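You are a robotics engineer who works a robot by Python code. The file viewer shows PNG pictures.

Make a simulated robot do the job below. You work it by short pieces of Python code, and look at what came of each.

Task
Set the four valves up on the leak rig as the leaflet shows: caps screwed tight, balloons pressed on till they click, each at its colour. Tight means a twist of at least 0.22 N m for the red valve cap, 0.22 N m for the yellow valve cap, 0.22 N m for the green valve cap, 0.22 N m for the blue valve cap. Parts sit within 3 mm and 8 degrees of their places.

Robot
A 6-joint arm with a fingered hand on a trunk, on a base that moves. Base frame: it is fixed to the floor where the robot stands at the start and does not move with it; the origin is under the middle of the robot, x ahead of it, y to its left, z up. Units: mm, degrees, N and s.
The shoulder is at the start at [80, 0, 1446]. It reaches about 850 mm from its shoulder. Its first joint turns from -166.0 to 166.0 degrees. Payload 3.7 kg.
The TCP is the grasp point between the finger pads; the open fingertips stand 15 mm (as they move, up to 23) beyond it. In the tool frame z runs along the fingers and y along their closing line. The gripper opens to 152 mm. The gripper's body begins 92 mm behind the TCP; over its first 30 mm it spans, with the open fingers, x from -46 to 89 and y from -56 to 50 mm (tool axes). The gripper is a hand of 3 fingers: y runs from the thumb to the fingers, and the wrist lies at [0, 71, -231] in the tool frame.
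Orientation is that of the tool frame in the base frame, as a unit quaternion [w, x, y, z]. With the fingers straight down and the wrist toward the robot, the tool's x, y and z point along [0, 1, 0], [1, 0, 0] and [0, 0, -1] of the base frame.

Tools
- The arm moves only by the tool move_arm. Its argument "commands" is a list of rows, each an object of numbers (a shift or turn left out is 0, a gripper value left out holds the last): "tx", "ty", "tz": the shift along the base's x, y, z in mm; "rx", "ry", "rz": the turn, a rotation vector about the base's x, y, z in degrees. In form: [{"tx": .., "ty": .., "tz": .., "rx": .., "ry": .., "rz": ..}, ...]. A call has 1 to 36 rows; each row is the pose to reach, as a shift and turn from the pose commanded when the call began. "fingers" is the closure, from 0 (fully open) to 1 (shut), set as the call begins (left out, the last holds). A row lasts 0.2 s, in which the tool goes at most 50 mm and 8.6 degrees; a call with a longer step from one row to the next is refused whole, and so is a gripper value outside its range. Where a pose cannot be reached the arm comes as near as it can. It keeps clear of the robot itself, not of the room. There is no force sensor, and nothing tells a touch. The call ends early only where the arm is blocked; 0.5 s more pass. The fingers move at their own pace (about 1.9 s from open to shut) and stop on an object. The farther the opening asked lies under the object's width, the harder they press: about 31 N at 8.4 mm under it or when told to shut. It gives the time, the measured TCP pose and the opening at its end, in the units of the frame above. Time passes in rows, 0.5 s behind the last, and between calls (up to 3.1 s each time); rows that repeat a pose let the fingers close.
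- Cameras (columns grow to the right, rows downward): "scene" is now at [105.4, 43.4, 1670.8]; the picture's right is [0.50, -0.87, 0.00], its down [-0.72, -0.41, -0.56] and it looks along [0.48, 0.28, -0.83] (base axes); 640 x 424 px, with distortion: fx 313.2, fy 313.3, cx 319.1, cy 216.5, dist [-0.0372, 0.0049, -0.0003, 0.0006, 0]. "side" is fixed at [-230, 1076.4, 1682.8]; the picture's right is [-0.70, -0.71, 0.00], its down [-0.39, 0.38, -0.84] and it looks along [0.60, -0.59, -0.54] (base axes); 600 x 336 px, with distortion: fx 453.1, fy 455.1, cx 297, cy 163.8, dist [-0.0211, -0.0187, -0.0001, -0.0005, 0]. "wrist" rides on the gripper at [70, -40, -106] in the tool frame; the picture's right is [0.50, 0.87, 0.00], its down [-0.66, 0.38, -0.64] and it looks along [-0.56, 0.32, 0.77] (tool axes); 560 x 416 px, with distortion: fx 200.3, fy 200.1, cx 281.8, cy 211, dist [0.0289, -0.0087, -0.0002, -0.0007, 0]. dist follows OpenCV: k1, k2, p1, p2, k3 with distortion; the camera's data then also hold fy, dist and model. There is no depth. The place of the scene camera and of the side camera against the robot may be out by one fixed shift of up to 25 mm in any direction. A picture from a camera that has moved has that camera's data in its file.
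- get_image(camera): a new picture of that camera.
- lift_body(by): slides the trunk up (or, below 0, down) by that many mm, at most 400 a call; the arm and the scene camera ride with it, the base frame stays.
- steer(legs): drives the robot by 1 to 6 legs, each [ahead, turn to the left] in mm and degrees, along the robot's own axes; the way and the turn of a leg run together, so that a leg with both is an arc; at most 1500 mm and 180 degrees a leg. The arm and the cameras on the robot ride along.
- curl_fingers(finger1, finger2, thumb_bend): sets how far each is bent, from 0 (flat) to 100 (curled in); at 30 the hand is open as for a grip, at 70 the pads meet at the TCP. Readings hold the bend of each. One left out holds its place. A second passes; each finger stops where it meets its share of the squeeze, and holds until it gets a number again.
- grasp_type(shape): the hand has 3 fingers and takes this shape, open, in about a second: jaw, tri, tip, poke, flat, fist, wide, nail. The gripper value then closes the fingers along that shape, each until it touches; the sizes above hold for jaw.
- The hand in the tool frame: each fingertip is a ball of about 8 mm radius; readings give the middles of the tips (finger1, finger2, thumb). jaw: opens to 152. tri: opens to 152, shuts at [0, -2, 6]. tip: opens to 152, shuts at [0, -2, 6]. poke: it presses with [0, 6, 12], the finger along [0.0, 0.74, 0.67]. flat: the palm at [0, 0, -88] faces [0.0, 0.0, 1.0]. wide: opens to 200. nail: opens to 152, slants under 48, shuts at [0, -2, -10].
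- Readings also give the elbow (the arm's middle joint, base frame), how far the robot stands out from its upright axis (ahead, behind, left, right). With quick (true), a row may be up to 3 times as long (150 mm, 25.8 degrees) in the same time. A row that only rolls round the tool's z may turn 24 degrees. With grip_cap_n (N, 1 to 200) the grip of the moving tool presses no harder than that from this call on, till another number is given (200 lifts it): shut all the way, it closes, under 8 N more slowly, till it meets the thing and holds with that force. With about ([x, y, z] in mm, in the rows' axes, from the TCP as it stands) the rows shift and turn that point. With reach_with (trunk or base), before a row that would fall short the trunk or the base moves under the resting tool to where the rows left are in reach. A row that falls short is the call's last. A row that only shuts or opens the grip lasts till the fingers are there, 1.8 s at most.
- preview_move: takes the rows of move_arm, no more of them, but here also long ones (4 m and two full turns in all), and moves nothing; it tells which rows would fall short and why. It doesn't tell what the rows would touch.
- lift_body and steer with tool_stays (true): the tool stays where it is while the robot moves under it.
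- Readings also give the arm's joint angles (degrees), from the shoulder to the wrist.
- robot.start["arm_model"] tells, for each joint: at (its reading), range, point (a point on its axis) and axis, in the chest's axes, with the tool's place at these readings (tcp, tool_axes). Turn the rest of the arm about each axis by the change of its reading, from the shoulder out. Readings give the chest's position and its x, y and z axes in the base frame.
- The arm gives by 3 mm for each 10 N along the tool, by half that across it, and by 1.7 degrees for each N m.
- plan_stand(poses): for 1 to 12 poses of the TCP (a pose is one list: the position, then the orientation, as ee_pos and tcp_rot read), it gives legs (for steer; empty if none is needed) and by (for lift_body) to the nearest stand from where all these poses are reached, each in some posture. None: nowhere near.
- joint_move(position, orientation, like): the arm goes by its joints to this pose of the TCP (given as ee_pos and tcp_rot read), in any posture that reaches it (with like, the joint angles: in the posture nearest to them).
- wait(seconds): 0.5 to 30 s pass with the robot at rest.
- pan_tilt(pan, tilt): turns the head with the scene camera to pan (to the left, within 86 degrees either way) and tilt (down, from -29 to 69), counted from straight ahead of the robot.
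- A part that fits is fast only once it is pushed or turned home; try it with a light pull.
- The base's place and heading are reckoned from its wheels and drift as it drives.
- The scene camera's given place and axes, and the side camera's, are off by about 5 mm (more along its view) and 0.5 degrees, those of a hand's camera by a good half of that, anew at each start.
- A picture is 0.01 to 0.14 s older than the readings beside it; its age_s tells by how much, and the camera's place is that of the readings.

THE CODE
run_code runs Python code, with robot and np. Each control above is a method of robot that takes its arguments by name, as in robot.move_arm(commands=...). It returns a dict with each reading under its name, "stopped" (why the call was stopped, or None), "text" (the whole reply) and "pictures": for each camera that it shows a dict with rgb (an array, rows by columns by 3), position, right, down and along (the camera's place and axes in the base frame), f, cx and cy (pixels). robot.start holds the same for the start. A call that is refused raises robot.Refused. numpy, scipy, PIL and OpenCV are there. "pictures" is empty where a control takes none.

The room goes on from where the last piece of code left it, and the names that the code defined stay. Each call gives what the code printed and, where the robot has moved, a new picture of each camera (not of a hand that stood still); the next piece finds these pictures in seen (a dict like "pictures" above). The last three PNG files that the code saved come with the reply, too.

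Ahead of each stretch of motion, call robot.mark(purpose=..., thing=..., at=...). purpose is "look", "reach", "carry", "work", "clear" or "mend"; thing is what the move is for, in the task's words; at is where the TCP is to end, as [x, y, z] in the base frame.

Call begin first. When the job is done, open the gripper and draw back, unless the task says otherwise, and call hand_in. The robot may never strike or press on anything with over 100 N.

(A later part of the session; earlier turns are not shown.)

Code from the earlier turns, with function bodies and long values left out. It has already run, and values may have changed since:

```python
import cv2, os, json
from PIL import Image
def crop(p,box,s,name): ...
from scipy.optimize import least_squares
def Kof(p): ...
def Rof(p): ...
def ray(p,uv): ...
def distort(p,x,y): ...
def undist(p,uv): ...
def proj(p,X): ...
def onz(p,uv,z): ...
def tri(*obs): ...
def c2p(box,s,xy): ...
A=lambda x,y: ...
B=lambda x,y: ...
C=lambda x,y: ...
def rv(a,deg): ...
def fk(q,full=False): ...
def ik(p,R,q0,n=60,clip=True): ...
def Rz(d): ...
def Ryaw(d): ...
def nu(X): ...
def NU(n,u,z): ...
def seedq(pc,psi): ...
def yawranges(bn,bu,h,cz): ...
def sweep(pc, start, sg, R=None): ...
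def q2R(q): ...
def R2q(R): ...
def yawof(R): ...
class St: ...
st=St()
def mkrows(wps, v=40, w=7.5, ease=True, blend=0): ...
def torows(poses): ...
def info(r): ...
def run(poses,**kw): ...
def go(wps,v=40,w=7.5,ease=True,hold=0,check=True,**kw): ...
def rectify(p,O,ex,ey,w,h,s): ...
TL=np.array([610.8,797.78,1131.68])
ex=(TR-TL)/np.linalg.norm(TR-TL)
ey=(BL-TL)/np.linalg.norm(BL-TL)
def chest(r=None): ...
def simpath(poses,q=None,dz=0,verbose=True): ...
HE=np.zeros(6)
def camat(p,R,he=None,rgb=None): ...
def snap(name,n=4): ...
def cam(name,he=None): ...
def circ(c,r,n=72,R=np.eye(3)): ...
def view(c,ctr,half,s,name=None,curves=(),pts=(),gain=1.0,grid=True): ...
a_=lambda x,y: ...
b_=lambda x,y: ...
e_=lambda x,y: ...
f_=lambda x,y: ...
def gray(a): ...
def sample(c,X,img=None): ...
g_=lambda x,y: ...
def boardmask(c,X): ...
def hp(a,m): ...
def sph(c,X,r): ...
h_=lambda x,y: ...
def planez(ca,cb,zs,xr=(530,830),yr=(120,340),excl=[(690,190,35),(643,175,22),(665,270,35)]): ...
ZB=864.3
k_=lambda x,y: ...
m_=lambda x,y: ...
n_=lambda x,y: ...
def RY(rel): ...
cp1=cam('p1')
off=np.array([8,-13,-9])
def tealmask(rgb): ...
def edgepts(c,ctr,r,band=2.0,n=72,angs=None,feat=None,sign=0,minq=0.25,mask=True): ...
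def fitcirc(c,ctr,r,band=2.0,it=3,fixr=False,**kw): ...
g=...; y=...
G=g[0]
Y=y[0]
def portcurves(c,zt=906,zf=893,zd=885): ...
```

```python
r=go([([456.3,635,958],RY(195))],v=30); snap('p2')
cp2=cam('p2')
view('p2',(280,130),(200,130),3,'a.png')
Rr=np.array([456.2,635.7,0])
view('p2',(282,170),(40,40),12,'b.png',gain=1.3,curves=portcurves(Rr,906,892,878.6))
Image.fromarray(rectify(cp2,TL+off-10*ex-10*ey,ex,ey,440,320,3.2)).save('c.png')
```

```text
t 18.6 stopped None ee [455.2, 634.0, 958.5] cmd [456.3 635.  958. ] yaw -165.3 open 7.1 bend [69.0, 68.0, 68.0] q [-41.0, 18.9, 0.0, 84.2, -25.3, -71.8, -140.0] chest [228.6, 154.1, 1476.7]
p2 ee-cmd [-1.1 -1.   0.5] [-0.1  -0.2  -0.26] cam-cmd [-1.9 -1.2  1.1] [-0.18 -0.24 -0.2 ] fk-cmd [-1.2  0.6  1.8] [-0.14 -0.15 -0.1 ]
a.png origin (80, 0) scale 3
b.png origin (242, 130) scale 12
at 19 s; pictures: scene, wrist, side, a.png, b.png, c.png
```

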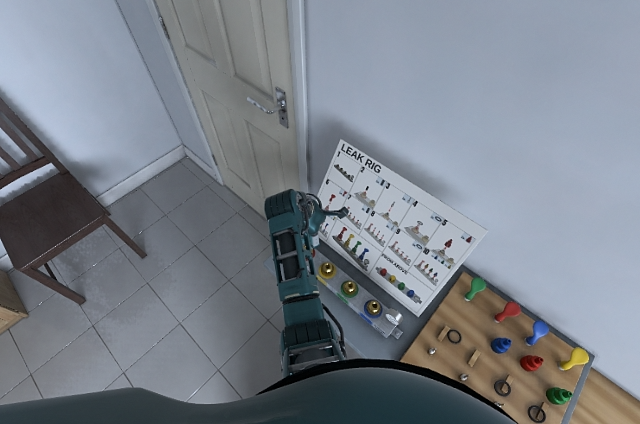

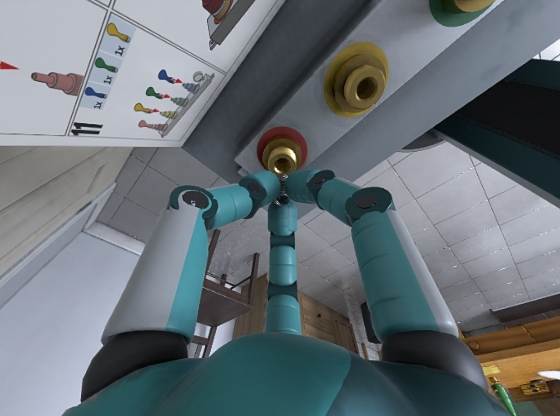

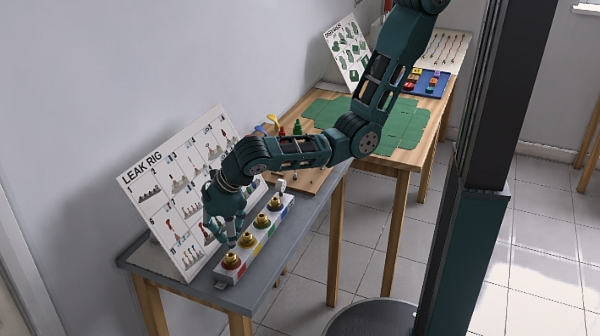

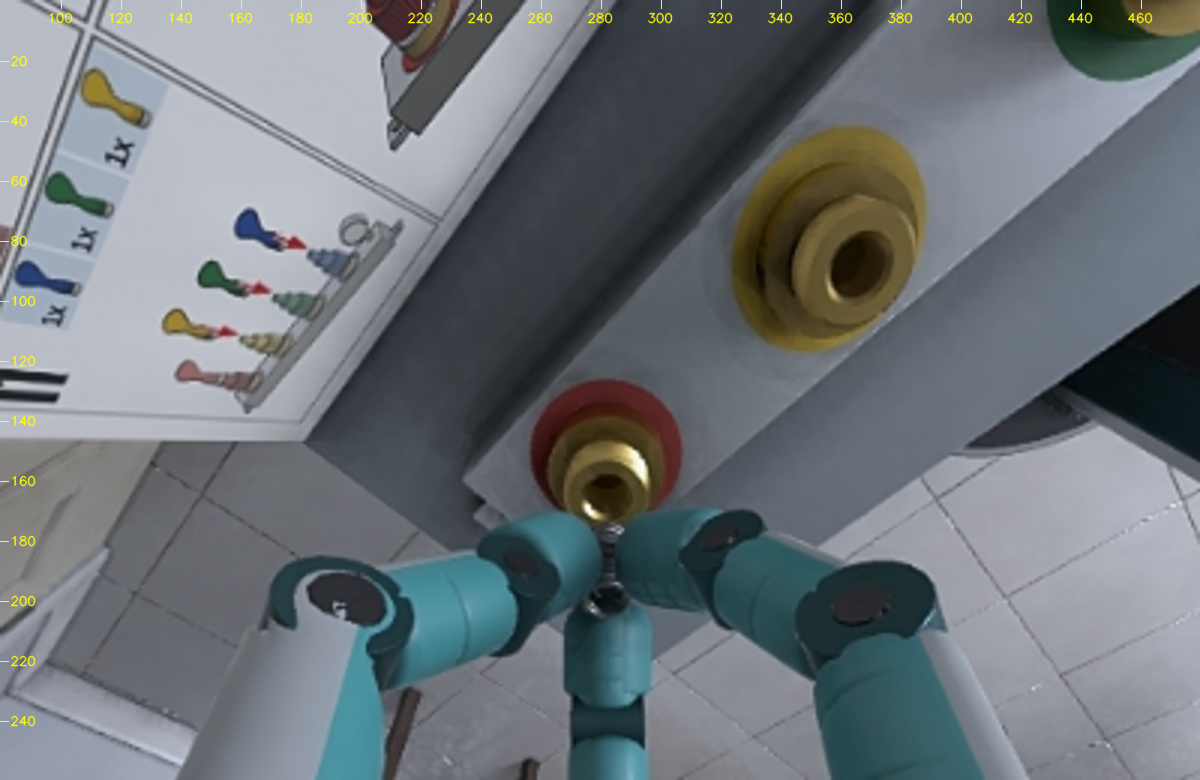

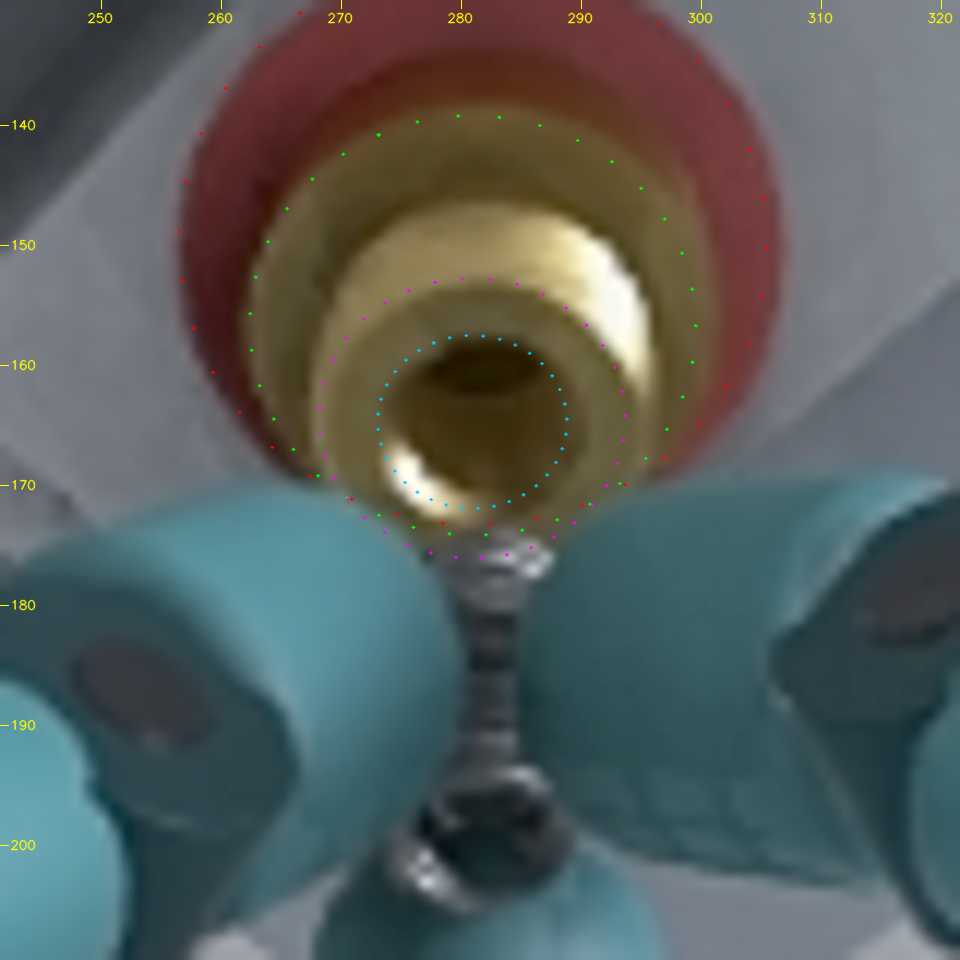

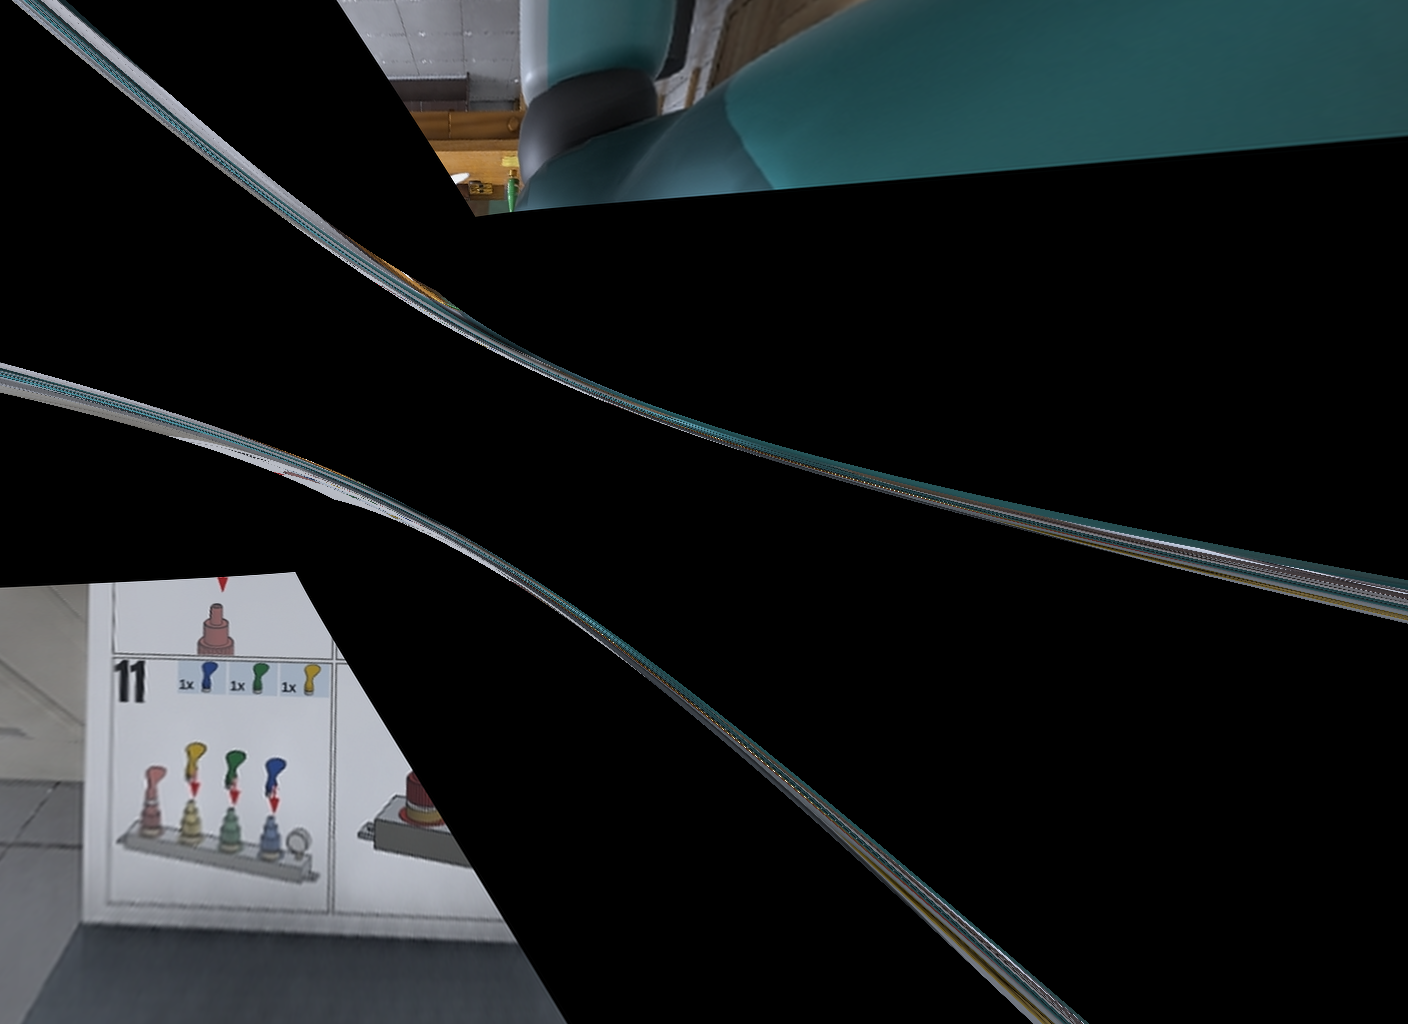

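```python
def undistv(p,uv):
    uv=np.array(uv,float); xd=(uv[...,0]-p['cx'])/p['f']; yd=(uv[...,1]-p['cy'])/p['fy']; x,y=xd.copy(),yd.copy()
    for i in range(15):
        a,b=distort(p,x,y); x=x+xd-a; y=y+yd-b
    return np.stack([x,y,np.ones_like(x)],-1)
def inimg(c,X):
    uv=proj(c,X);return (uv[:,0]>2)&(uv[:,1]>2)&(uv[:,0]<557)&(uv[:,1]<413)
for z in (876,879,882,885):
    y1=fitcirc(cp1,onz(cp1,(276.5,152.5),z),24.2,3);y2=fitcirc(cp2,onz(cp2,(355.5,80.5),z),24.2,3);r2=fitcirc(cp2,onz(cp2,(281.7,150.5),z),24.2,3)
    print(z,y1,y2,r2,np.linalg.norm(y2[0]-r2[0]).round(2))
for z in (903,906,909):
    print(z,onz(cp1,(276,165.2),z),onz(cp2,(366.6,87.4),z),onz(cp2,(282,165.4),z))
Image.fromarray(np.hstack([view('p2',(358,80),(40,42),9,gain=1.3),view('p2',(282,155),(36,42),9,gain=1.3)])).save('a.png')
```

```text
876 (array([484.512, 562.213, 876.   ]), 24.73, 61, 0.19) (array([483.508, 559.782, 876.   ]), 24.81, 72, 0.09) (array([454.092, 635.898, 876.   ]), 24.8, 56, 0.09) 81.6
879 (array([484.95 , 560.906, 879.   ]), 24.36, 62, 0.15) (array([484.263, 560.476, 879.   ]), 24.41, 72, 0.09) (array([455.325, 635.37 , 879.   ]), 24.4, 56, 0.1) 80.29
882 (array([485.356, 559.639, 882.   ]), 24.04, 61, 0.19) (array([485.001, 561.162, 882.   ]), 24.02, 72, 0.09) (array([456.542, 634.838, 882.   ]), 23.99, 56, 0.1) 78.98
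885 (array([485.779, 558.353, 885.   ]), 23.69, 61, 0.15) (array([485.742, 561.842, 885.   ]), 23.62, 72, 0.09) (array([457.748, 634.312, 885.   ]), 23.61, 56, 0.1) 77.69
903 [484.411 562.124 903.   ] [484.467 559.094 903.   ] [453.91  635.619 903.   ]
906 [484.892 560.655 906.   ] [485.32  559.907 906.   ] [455.331 635.008 906.   ]
909 [485.372 559.185 909.   ] [486.173 560.719 909.   ] [456.752 634.398 909.   ]
at 19 s; pictures: a.png
```

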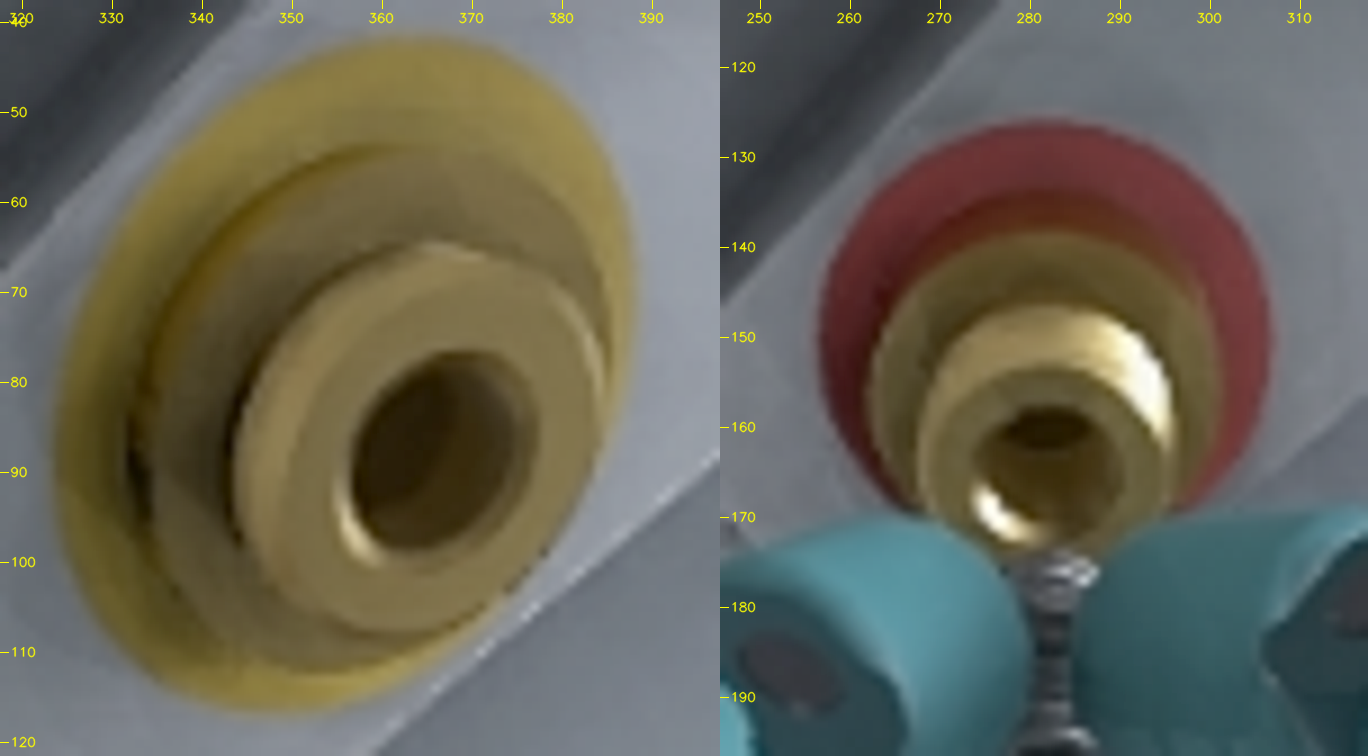

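```python
HE[:3]=-0.47*np.array([0.5,0.866,0])
ZD,ZT=879.6,906.7
PR=np.array([455.8,635.5])
r=go([([*PR,940],st.R),([*PR,923.5],st.R)],v=[12,6]); snap('p3')
cp3=cam('p3')
print(fitcirc(cp3,[*PR,ZD],24.3,2))
view('p3',(282,180),(45,45),10,'a.png',gain=1.3,curves=portcurves(PR,ZT,892,ZD))
```

```text
t 20.3 stopped None ee [453.5, 633.5, 924.8] cmd [455.8 635.5 923.5] yaw -165.4 open 7.6 bend [69.0, 68.0, 68.0] q [-41.0, 18.7, 0.0, 77.0, -26.7, -65.1, -136.3] chest [228.7, 154.0, 1476.7]
p3 ee-cmd [-2.3 -2.   1.3] [-0.1  -0.2  -0.36] cam-cmd [-1.7 -0.3  1.7] [-0.08 -0.19 -0.32] fk-cmd [-0.4  0.3  1.8] [-0.02 -0.2  -0.26]
(array([455.636, 635.838, 879.6  ]), 24.36, 36, 0.09)
a.png origin (237, 135) scale 10
at 20 s; pictures: scene, wrist, side, a.png
```

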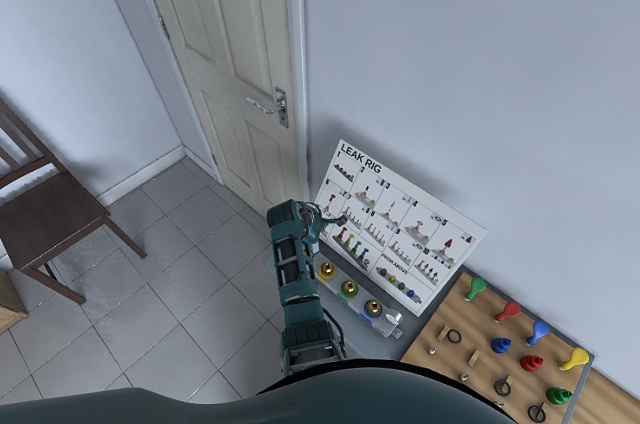

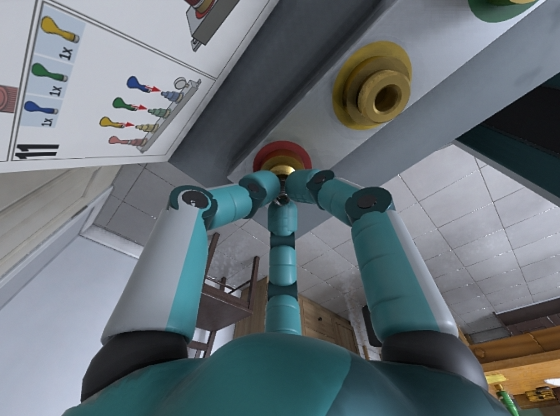

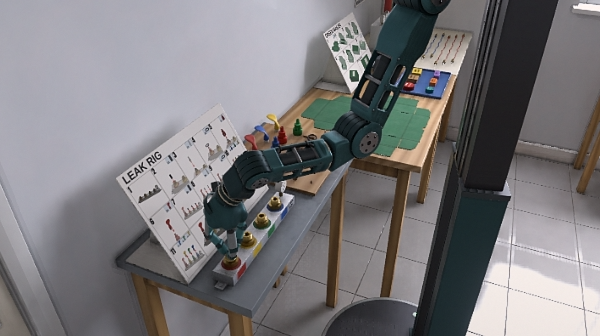

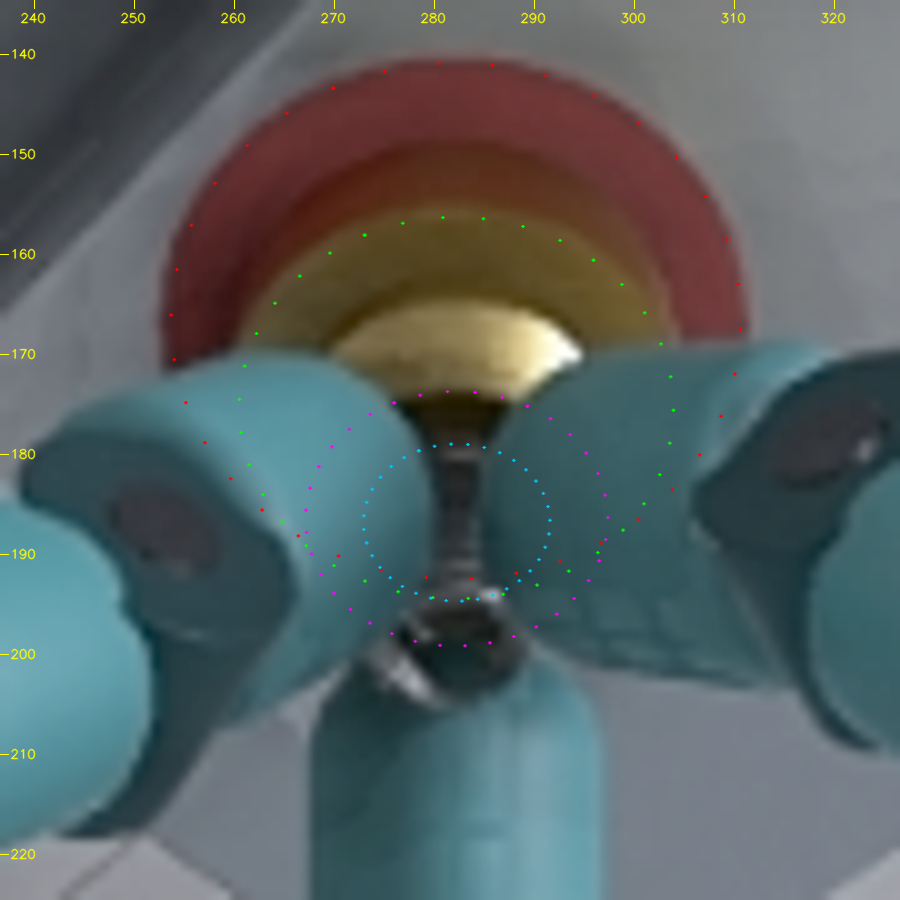

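```python
robot.mark(purpose='clear',thing='spring in the red port',at=[*PR,960])
r=run([(st.p,st.R)]*2+mkrows([([*PR,960],st.R)],v=20),fingers=0.83); snap('p4')
view('p4',(282,165),(45,45),10,'a.png',gain=1.3)
Image.fromarray(np.hstack([view('h5',(112,88),(50,25),7,gain=1.2),view('h1',(170,50),(25,25),7,gain=1.2)])).save('b.png')
view('h1',(225,148),(20,20),18,'c.png')
```

```text
t 22.6 stopped None ee [453.7, 634.4, 960.6] cmd [455.8 635.5 960. ] yaw -165.4 open 26.0 bend [63.0, 63.0, 63.0] q [-41.0, 18.9, 0.0, 84.5, -25.4, -72.0, -139.9] chest [228.7, 154.1, 1476.7]
p4 ee-cmd [-2.1 -1.1  0.6] [-0.1  -0.2  -0.36] cam-cmd [-2.8 -2.4 -0.2] [-0.14 -0.15 -0.3 ] fk-cmd [-0.3  0.3  1.3] [ 0.01 -0.22 -0.28]
a.png origin (237, 120) scale 10
c.png origin (205, 128) scale 18
at 23 s; pictures: scene, wrist, side, a.png, b.png, c.png
```

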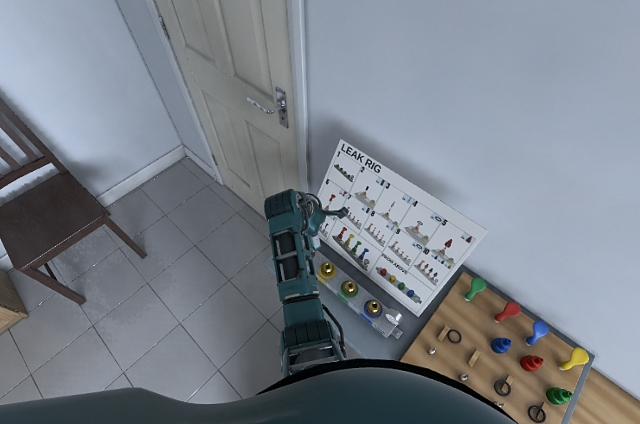

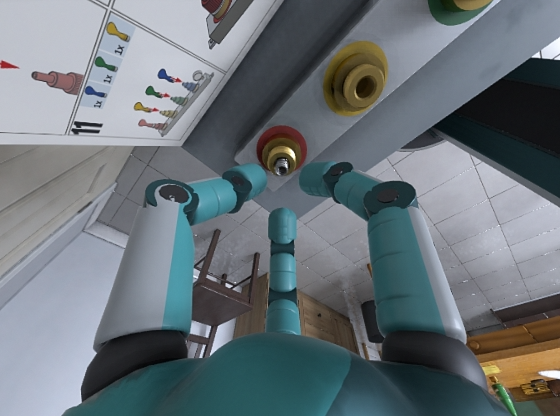

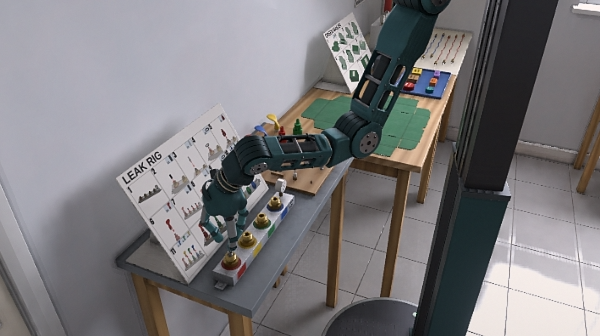

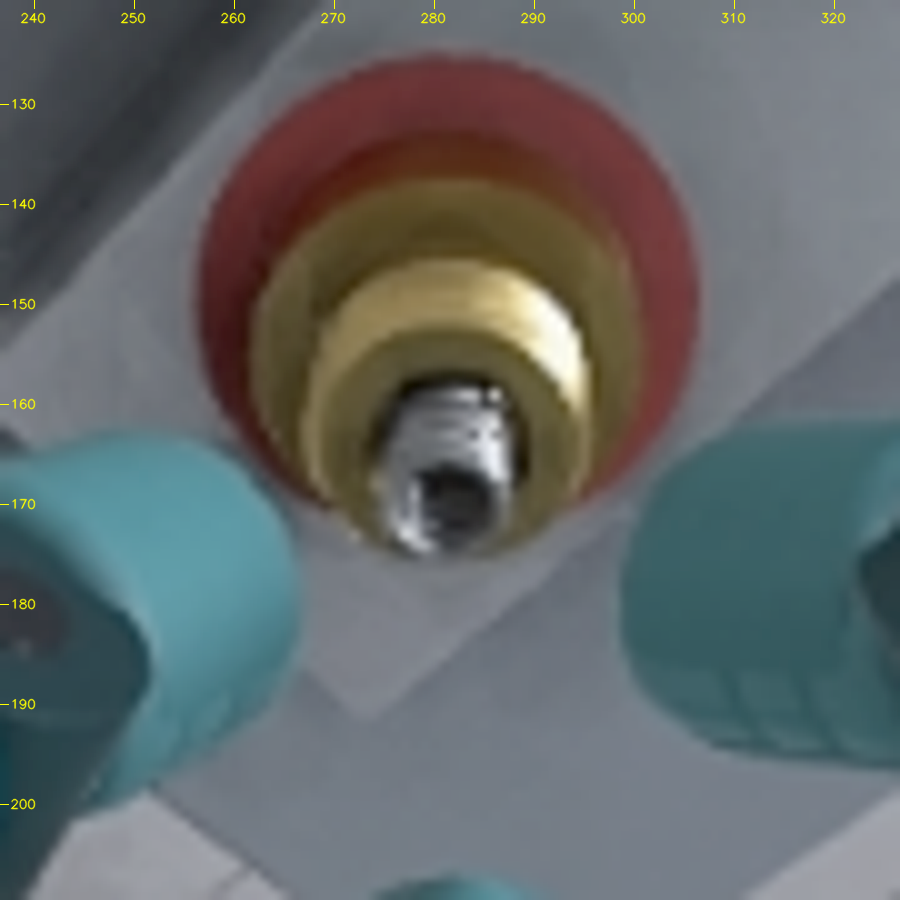

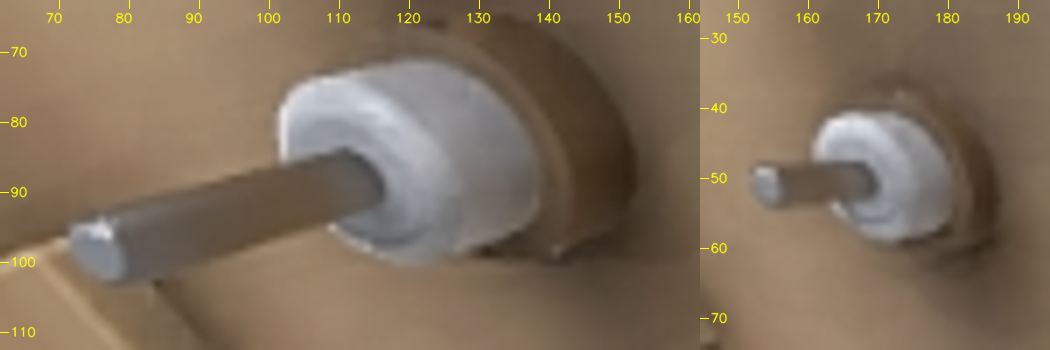

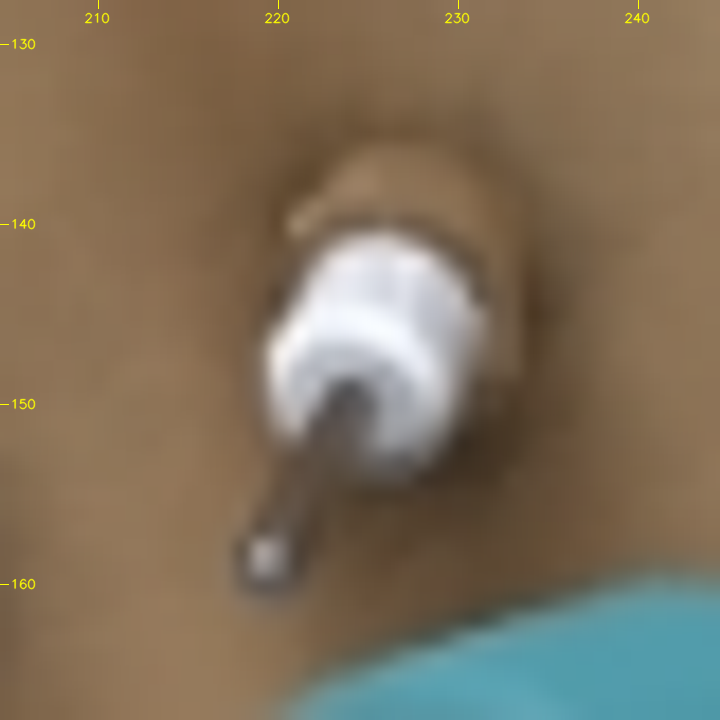

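```python
def zon(c,uv,xy):
    o,d=ray(c,uv); t=(np.array(xy)-o[:2])@d[:2]/(d[:2]@d[:2]); X=o+t*d; return X,round(float(np.linalg.norm(X[:2]-xy)),2)
cp4=cam('p4');cp2=cam('p2');c1=cam('h1');c5=cam('h5');c3=cam('h3');c2=cam('h2')
print('spring top',zon(cp4,(281.8,170),PR))
dirc=(PR-cp2['position'][:2]);dirc/=np.linalg.norm(dirc)
print('bore bottom',zon(cp2,(282,162.3),PR+5.9*dirc))
T2=tri((c1,(154,51.2)),(c5,(75.7,98.6)));print('pin2 tip',T2, tri((c1,(168.3,50.4)),(c5,(113.5,88.2))))
T1=tri((c1,(219.3,158.3)),(c3,g_(832,938)));print('pin1 tip',T1)
P2=T2[0][:2];P1=T1[0][:2]
def pincurves(xy,zt,zb1,zb0,zs,rb=6):
    return [circ([*xy,zt],1.6,36),circ([*xy,zb1],rb),circ([*xy,zb0],rb),circ([*xy,zs],7.5),circ([*xy,ZB],7.5)]
Image.fromarray(np.hstack([view('h5',(112,88),(50,25),7,gain=1.2,curves=pincurves(P2,T2[0][2],885,875,874)),view('h1',(170,50),(25,25),7,gain=1.2,curves=pincurves(P2,T2[0][2],885,875,874))])).save('b.png')
view('h1',(225,148),(20,20),18,'c.png',curves=pincurves(P1,T1[0][2],885,875,874))
```

```text
spring top (array([455.907, 635.747, 917.797]), 0.27)
bore bottom (array([450.311, 637.67 , 888.764]), 0.19)
pin2 tip (array([646.246, 175.599, 909.059]), [0.12, 0.12]) (array([645.835, 175.69 , 886.876]), [0.25, 0.25])
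pin1 tip (array([616.068, 256.35 , 905.903]), [0.12, 0.12])
c.png origin (205, 128) scale 18
at 23 s; pictures: b.png, c.png
```

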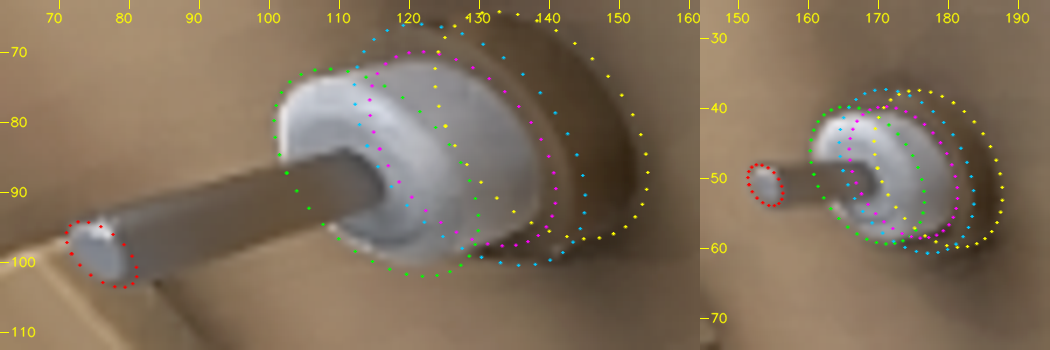

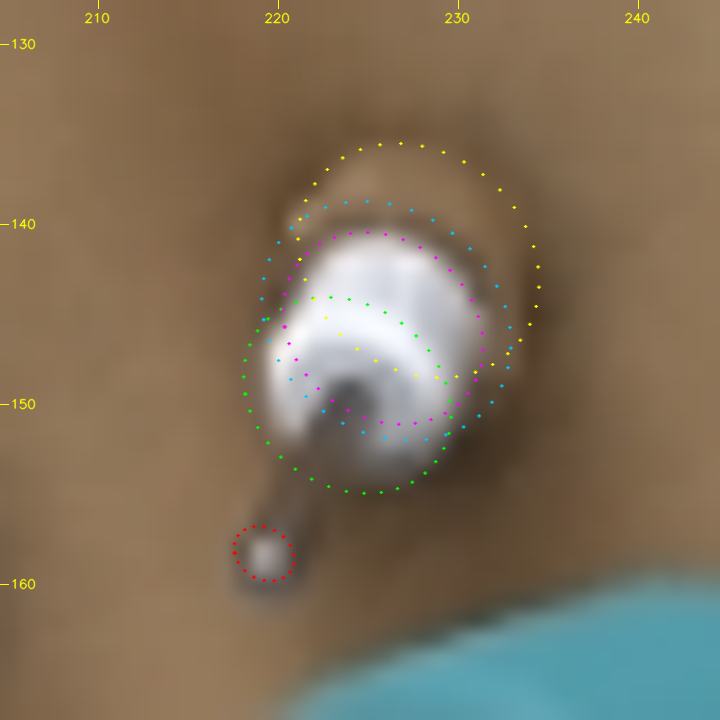

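```python
PY=fitcirc(cp4,[484.5,560.8,ZD],24.3,2)[0][:2];print(PY)
ims=[]
for nm in ('p4','p3'):
    xy=fitcirc(cam(nm),[484.5,560.8,ZD],24.3,2)[0][:2];print(xy)
    ims.append(view(nm,[*xy,900],22,14,gain=2.0,curves=[circ([*xy,ZT],7),circ([*xy,893.5],5.8),circ([*xy,889],5.8)]))
Image.fromarray(np.hstack(ims)).save('a.png')
ims=[view('p2',[*PR,903],18,16,gain=2.0,curves=[circ([*PR,ZT],7),circ([*PR,893.5],5.8),circ([*PR,889],5.8)]),view('p4',[*PR,908],18,16,gain=1.3,curves=[circ([*PR,ZT],7),circ([*PR,917.8],5.2),circ([*PR,914],5.2)])]
Image.fromarray(np.hstack(ims)).save('b.png')
crop(seen['side'],(215,225,275,280),14,'c.png')
```

```text
[484.626 561.557]
[484.626 561.557]
[484.575 561.278]
at 23 s; pictures: a.png, b.png, c.png
```

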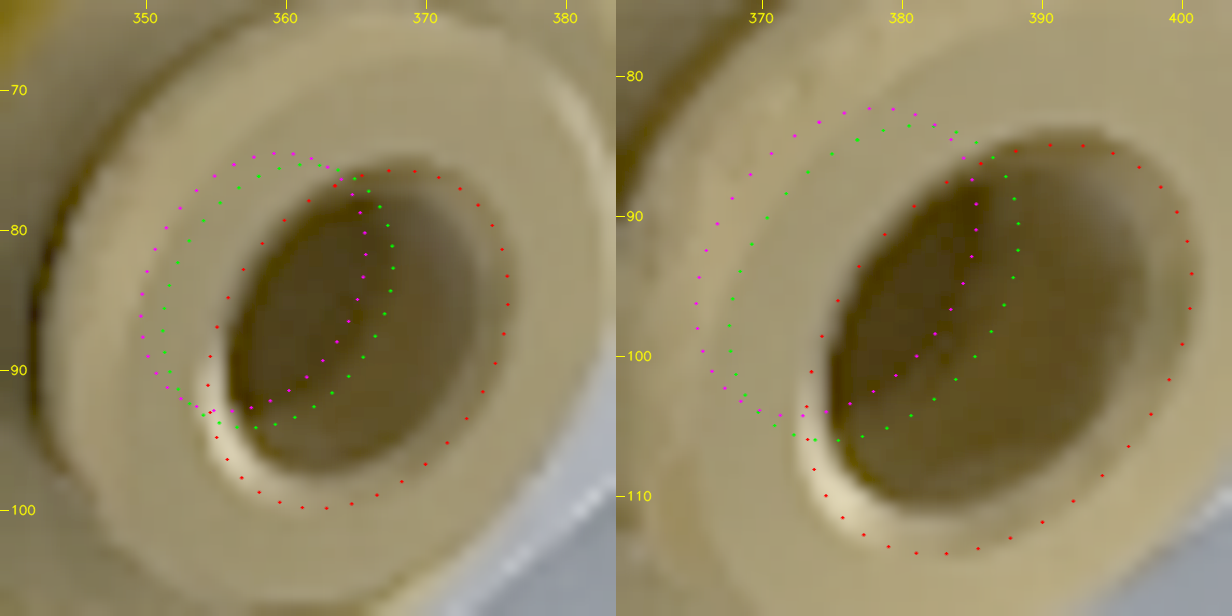

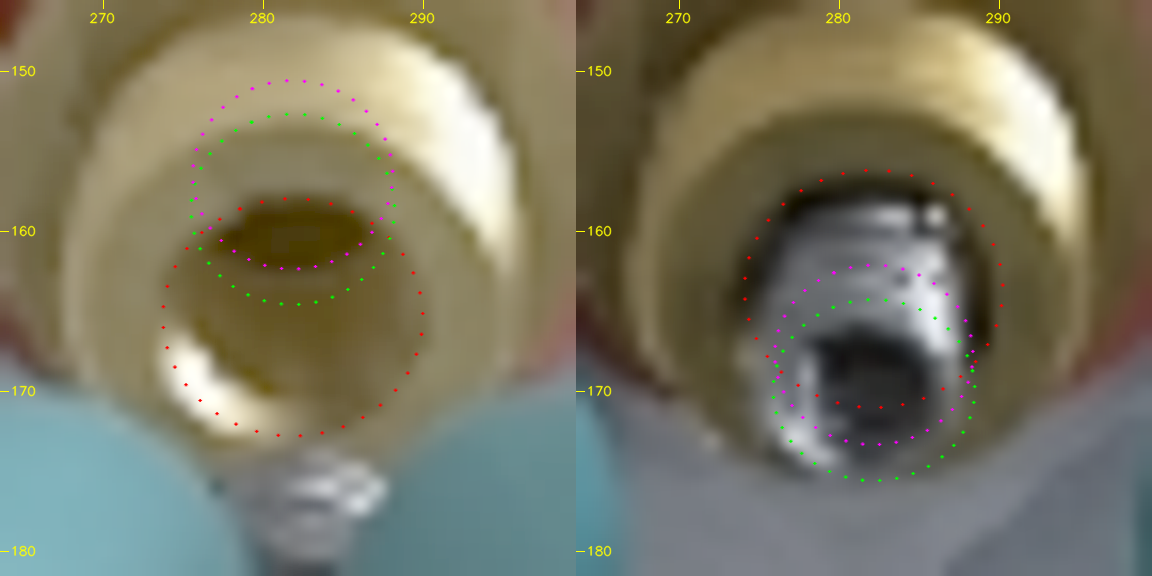

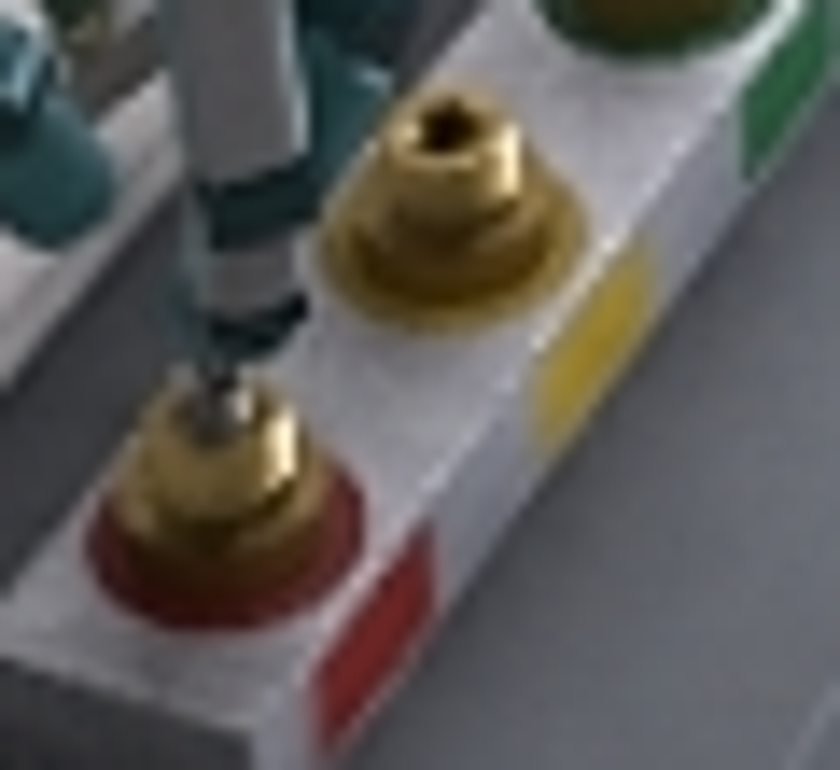

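```python
robot.mark(purpose='reach',thing='pin for the red valve',at=[615.6,255.6,888])
P1=np.array([615.6,255.6])
wp=[([475,590,985],RY(187)),([590,315,985],RY(148)),([*P1,945],RY(140)),([*P1,922],RY(140))]
r=go(wp,v=[40,45,35,20]); snap('n1')
view('n1',(282,175),(40,40),12,'a.png',curves=pincurves(P1,908,885,875,874,5.7))
view('n1',(170,140),(170,140),4,'b.png')
```

```text
t 25.6 stopped None ee [614.1, 255.1, 923.9] cmd [615.6 255.6 922. ] yaw 140.0 open 26.1 bend [63.0, 63.0, 63.0] q [17.4, -5.6, 0.0, 107.9, -23.3, -69.4, -142.9] chest [228.6, 154.0, 1476.8]
n1 ee-cmd [-1.5 -0.5  1.9] [ 0.07 -0.09 -0.01] cam-cmd [-1.  -0.6  1.6] [ 0.04 -0.08  0.11] fk-cmd [0.5 0.7 2.7] [ 0.11 -0.14  0.12]
a.png origin (242, 135) scale 12
b.png origin (0, 0) scale 4
at 26 s; pictures: scene, wrist, side, a.png, b.png
```

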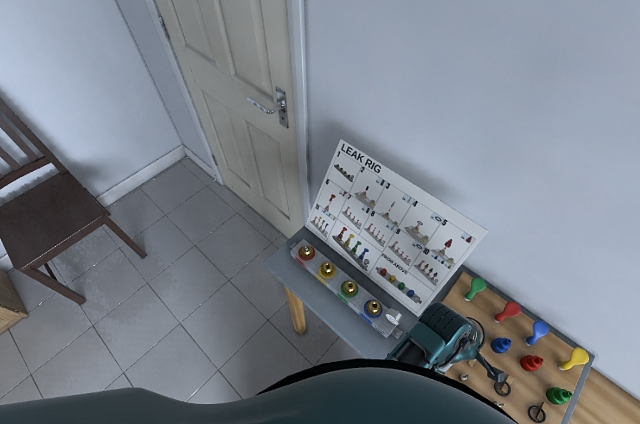

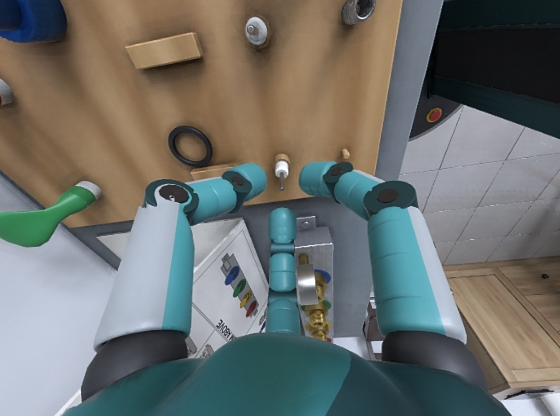

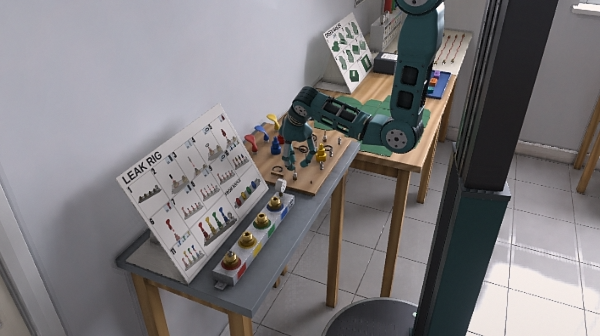

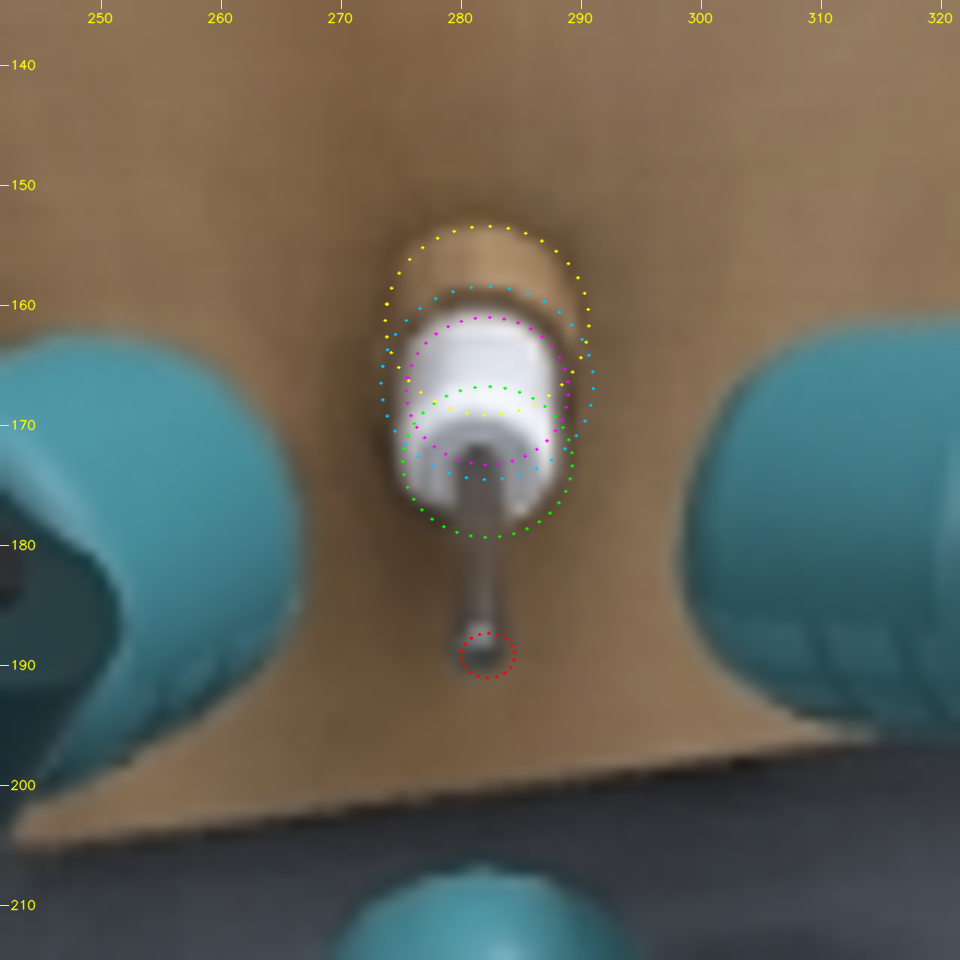

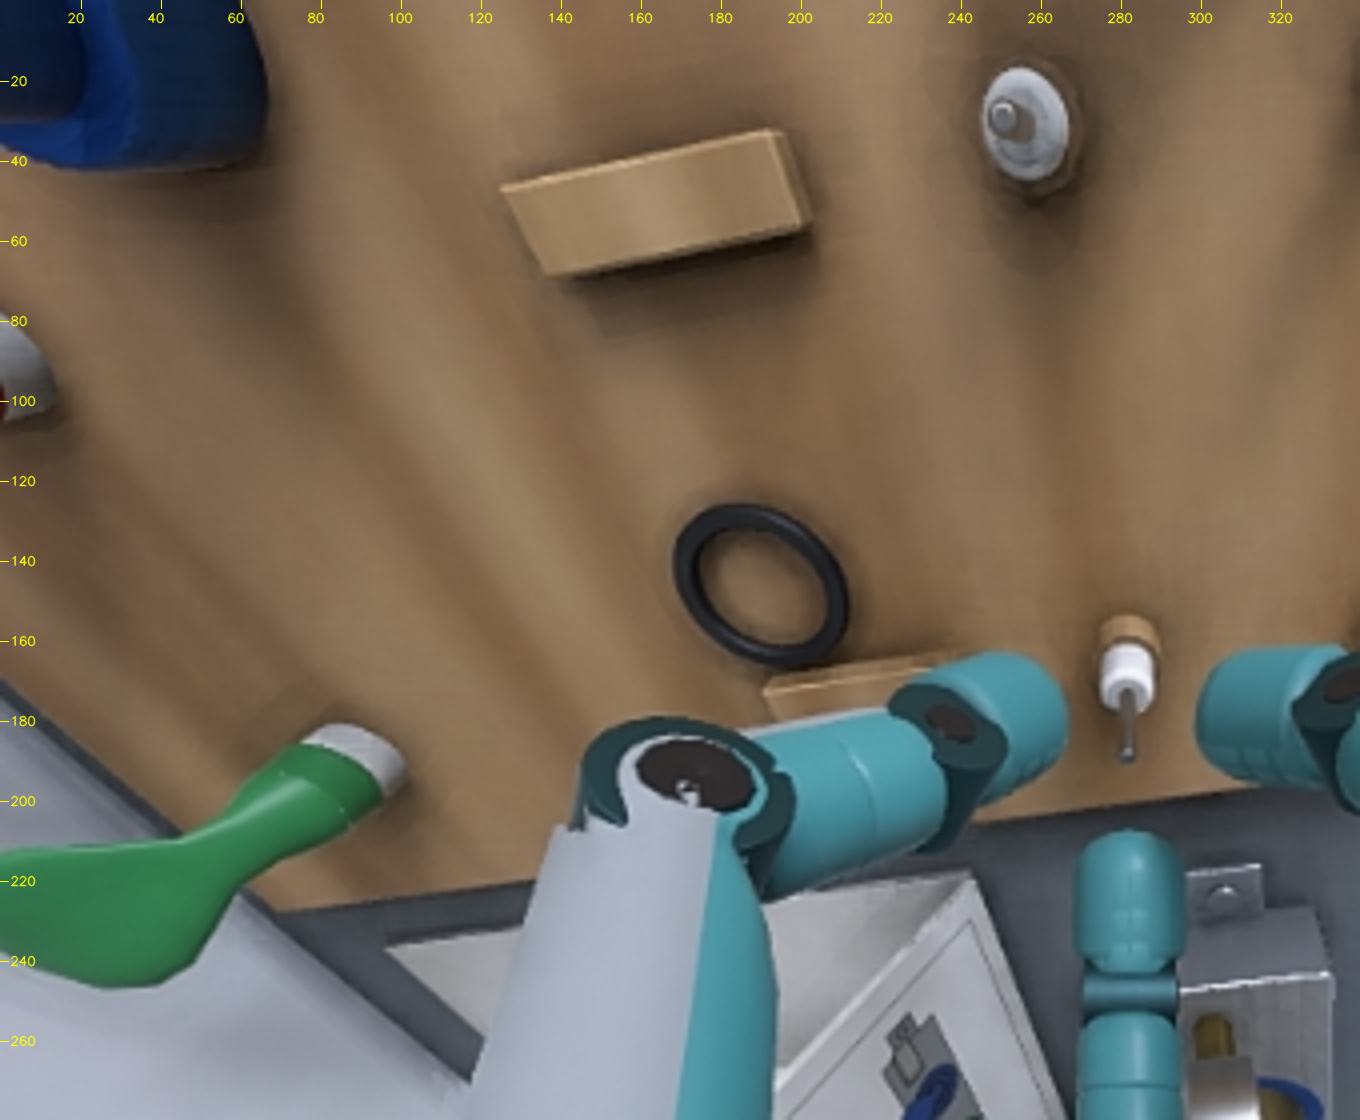

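```python
P1=np.array([616.1,255.5])
r=go([([*P1,886.5],st.R)],v=18); snap('n2')
a=view('n2',(282,195),(30,35),10,curves=pincurves(P1,908,885,875,874,5.7))
r=run([(st.p,st.R)]*2,fingers=1.0,grip_cap_n=7); snap('n3'); print(r['fingertips'])
Image.fromarray(np.hstack([a,view('n3',(282,195),(30,35),10,curves=pincurves(P1,908,885,875,874,5.7))])).save('a.png')
```

```text
t 26.6 stopped None ee [614.8, 255.7, 886.3] cmd [616.1 255.5 886.5] yaw 140.0 open 26.1 bend [63.0, 63.0, 63.0] q [17.3, -5.7, 0.0, 100.0, -24.9, -62.1, -139.2] chest [228.7, 153.8, 1476.8]
n2 ee-cmd [-1.3  0.2 -0.2] [ 0.07 -0.09 -0.01] cam-cmd [-2.3 -1.6 -0.1] [ 0.11 -0.16  0.1 ] fk-cmd [-0.1  1.   1.4] [ 0.06 -0.2   0.11]
t 28.0 stopped None ee [615.0, 255.9, 886.1] cmd [616.1 255.5 886.5] yaw 140.0 open 7.4 bend [69.0, 68.0, 68.0] q [17.3, -5.7, 0.0, 99.9, -24.9, -62.1, -139.2] chest [228.9, 154.0, 1476.7]
n3 ee-cmd [-1.1  0.4 -0.4] [ 0.07 -0.09 -0.01] cam-cmd [-2.1 -1.4 -0.1] [ 0.15 -0.16  0.09] fk-cmd [-0.5  0.9  0.8] [ 0.03 -0.1   0.11]
[[8.2, 5.2, 6.5], [-11.4, 6.2, 5.8], [-0.3, -11.3, 6.7]]
at 28 s; pictures: scene, wrist, side, a.png
```

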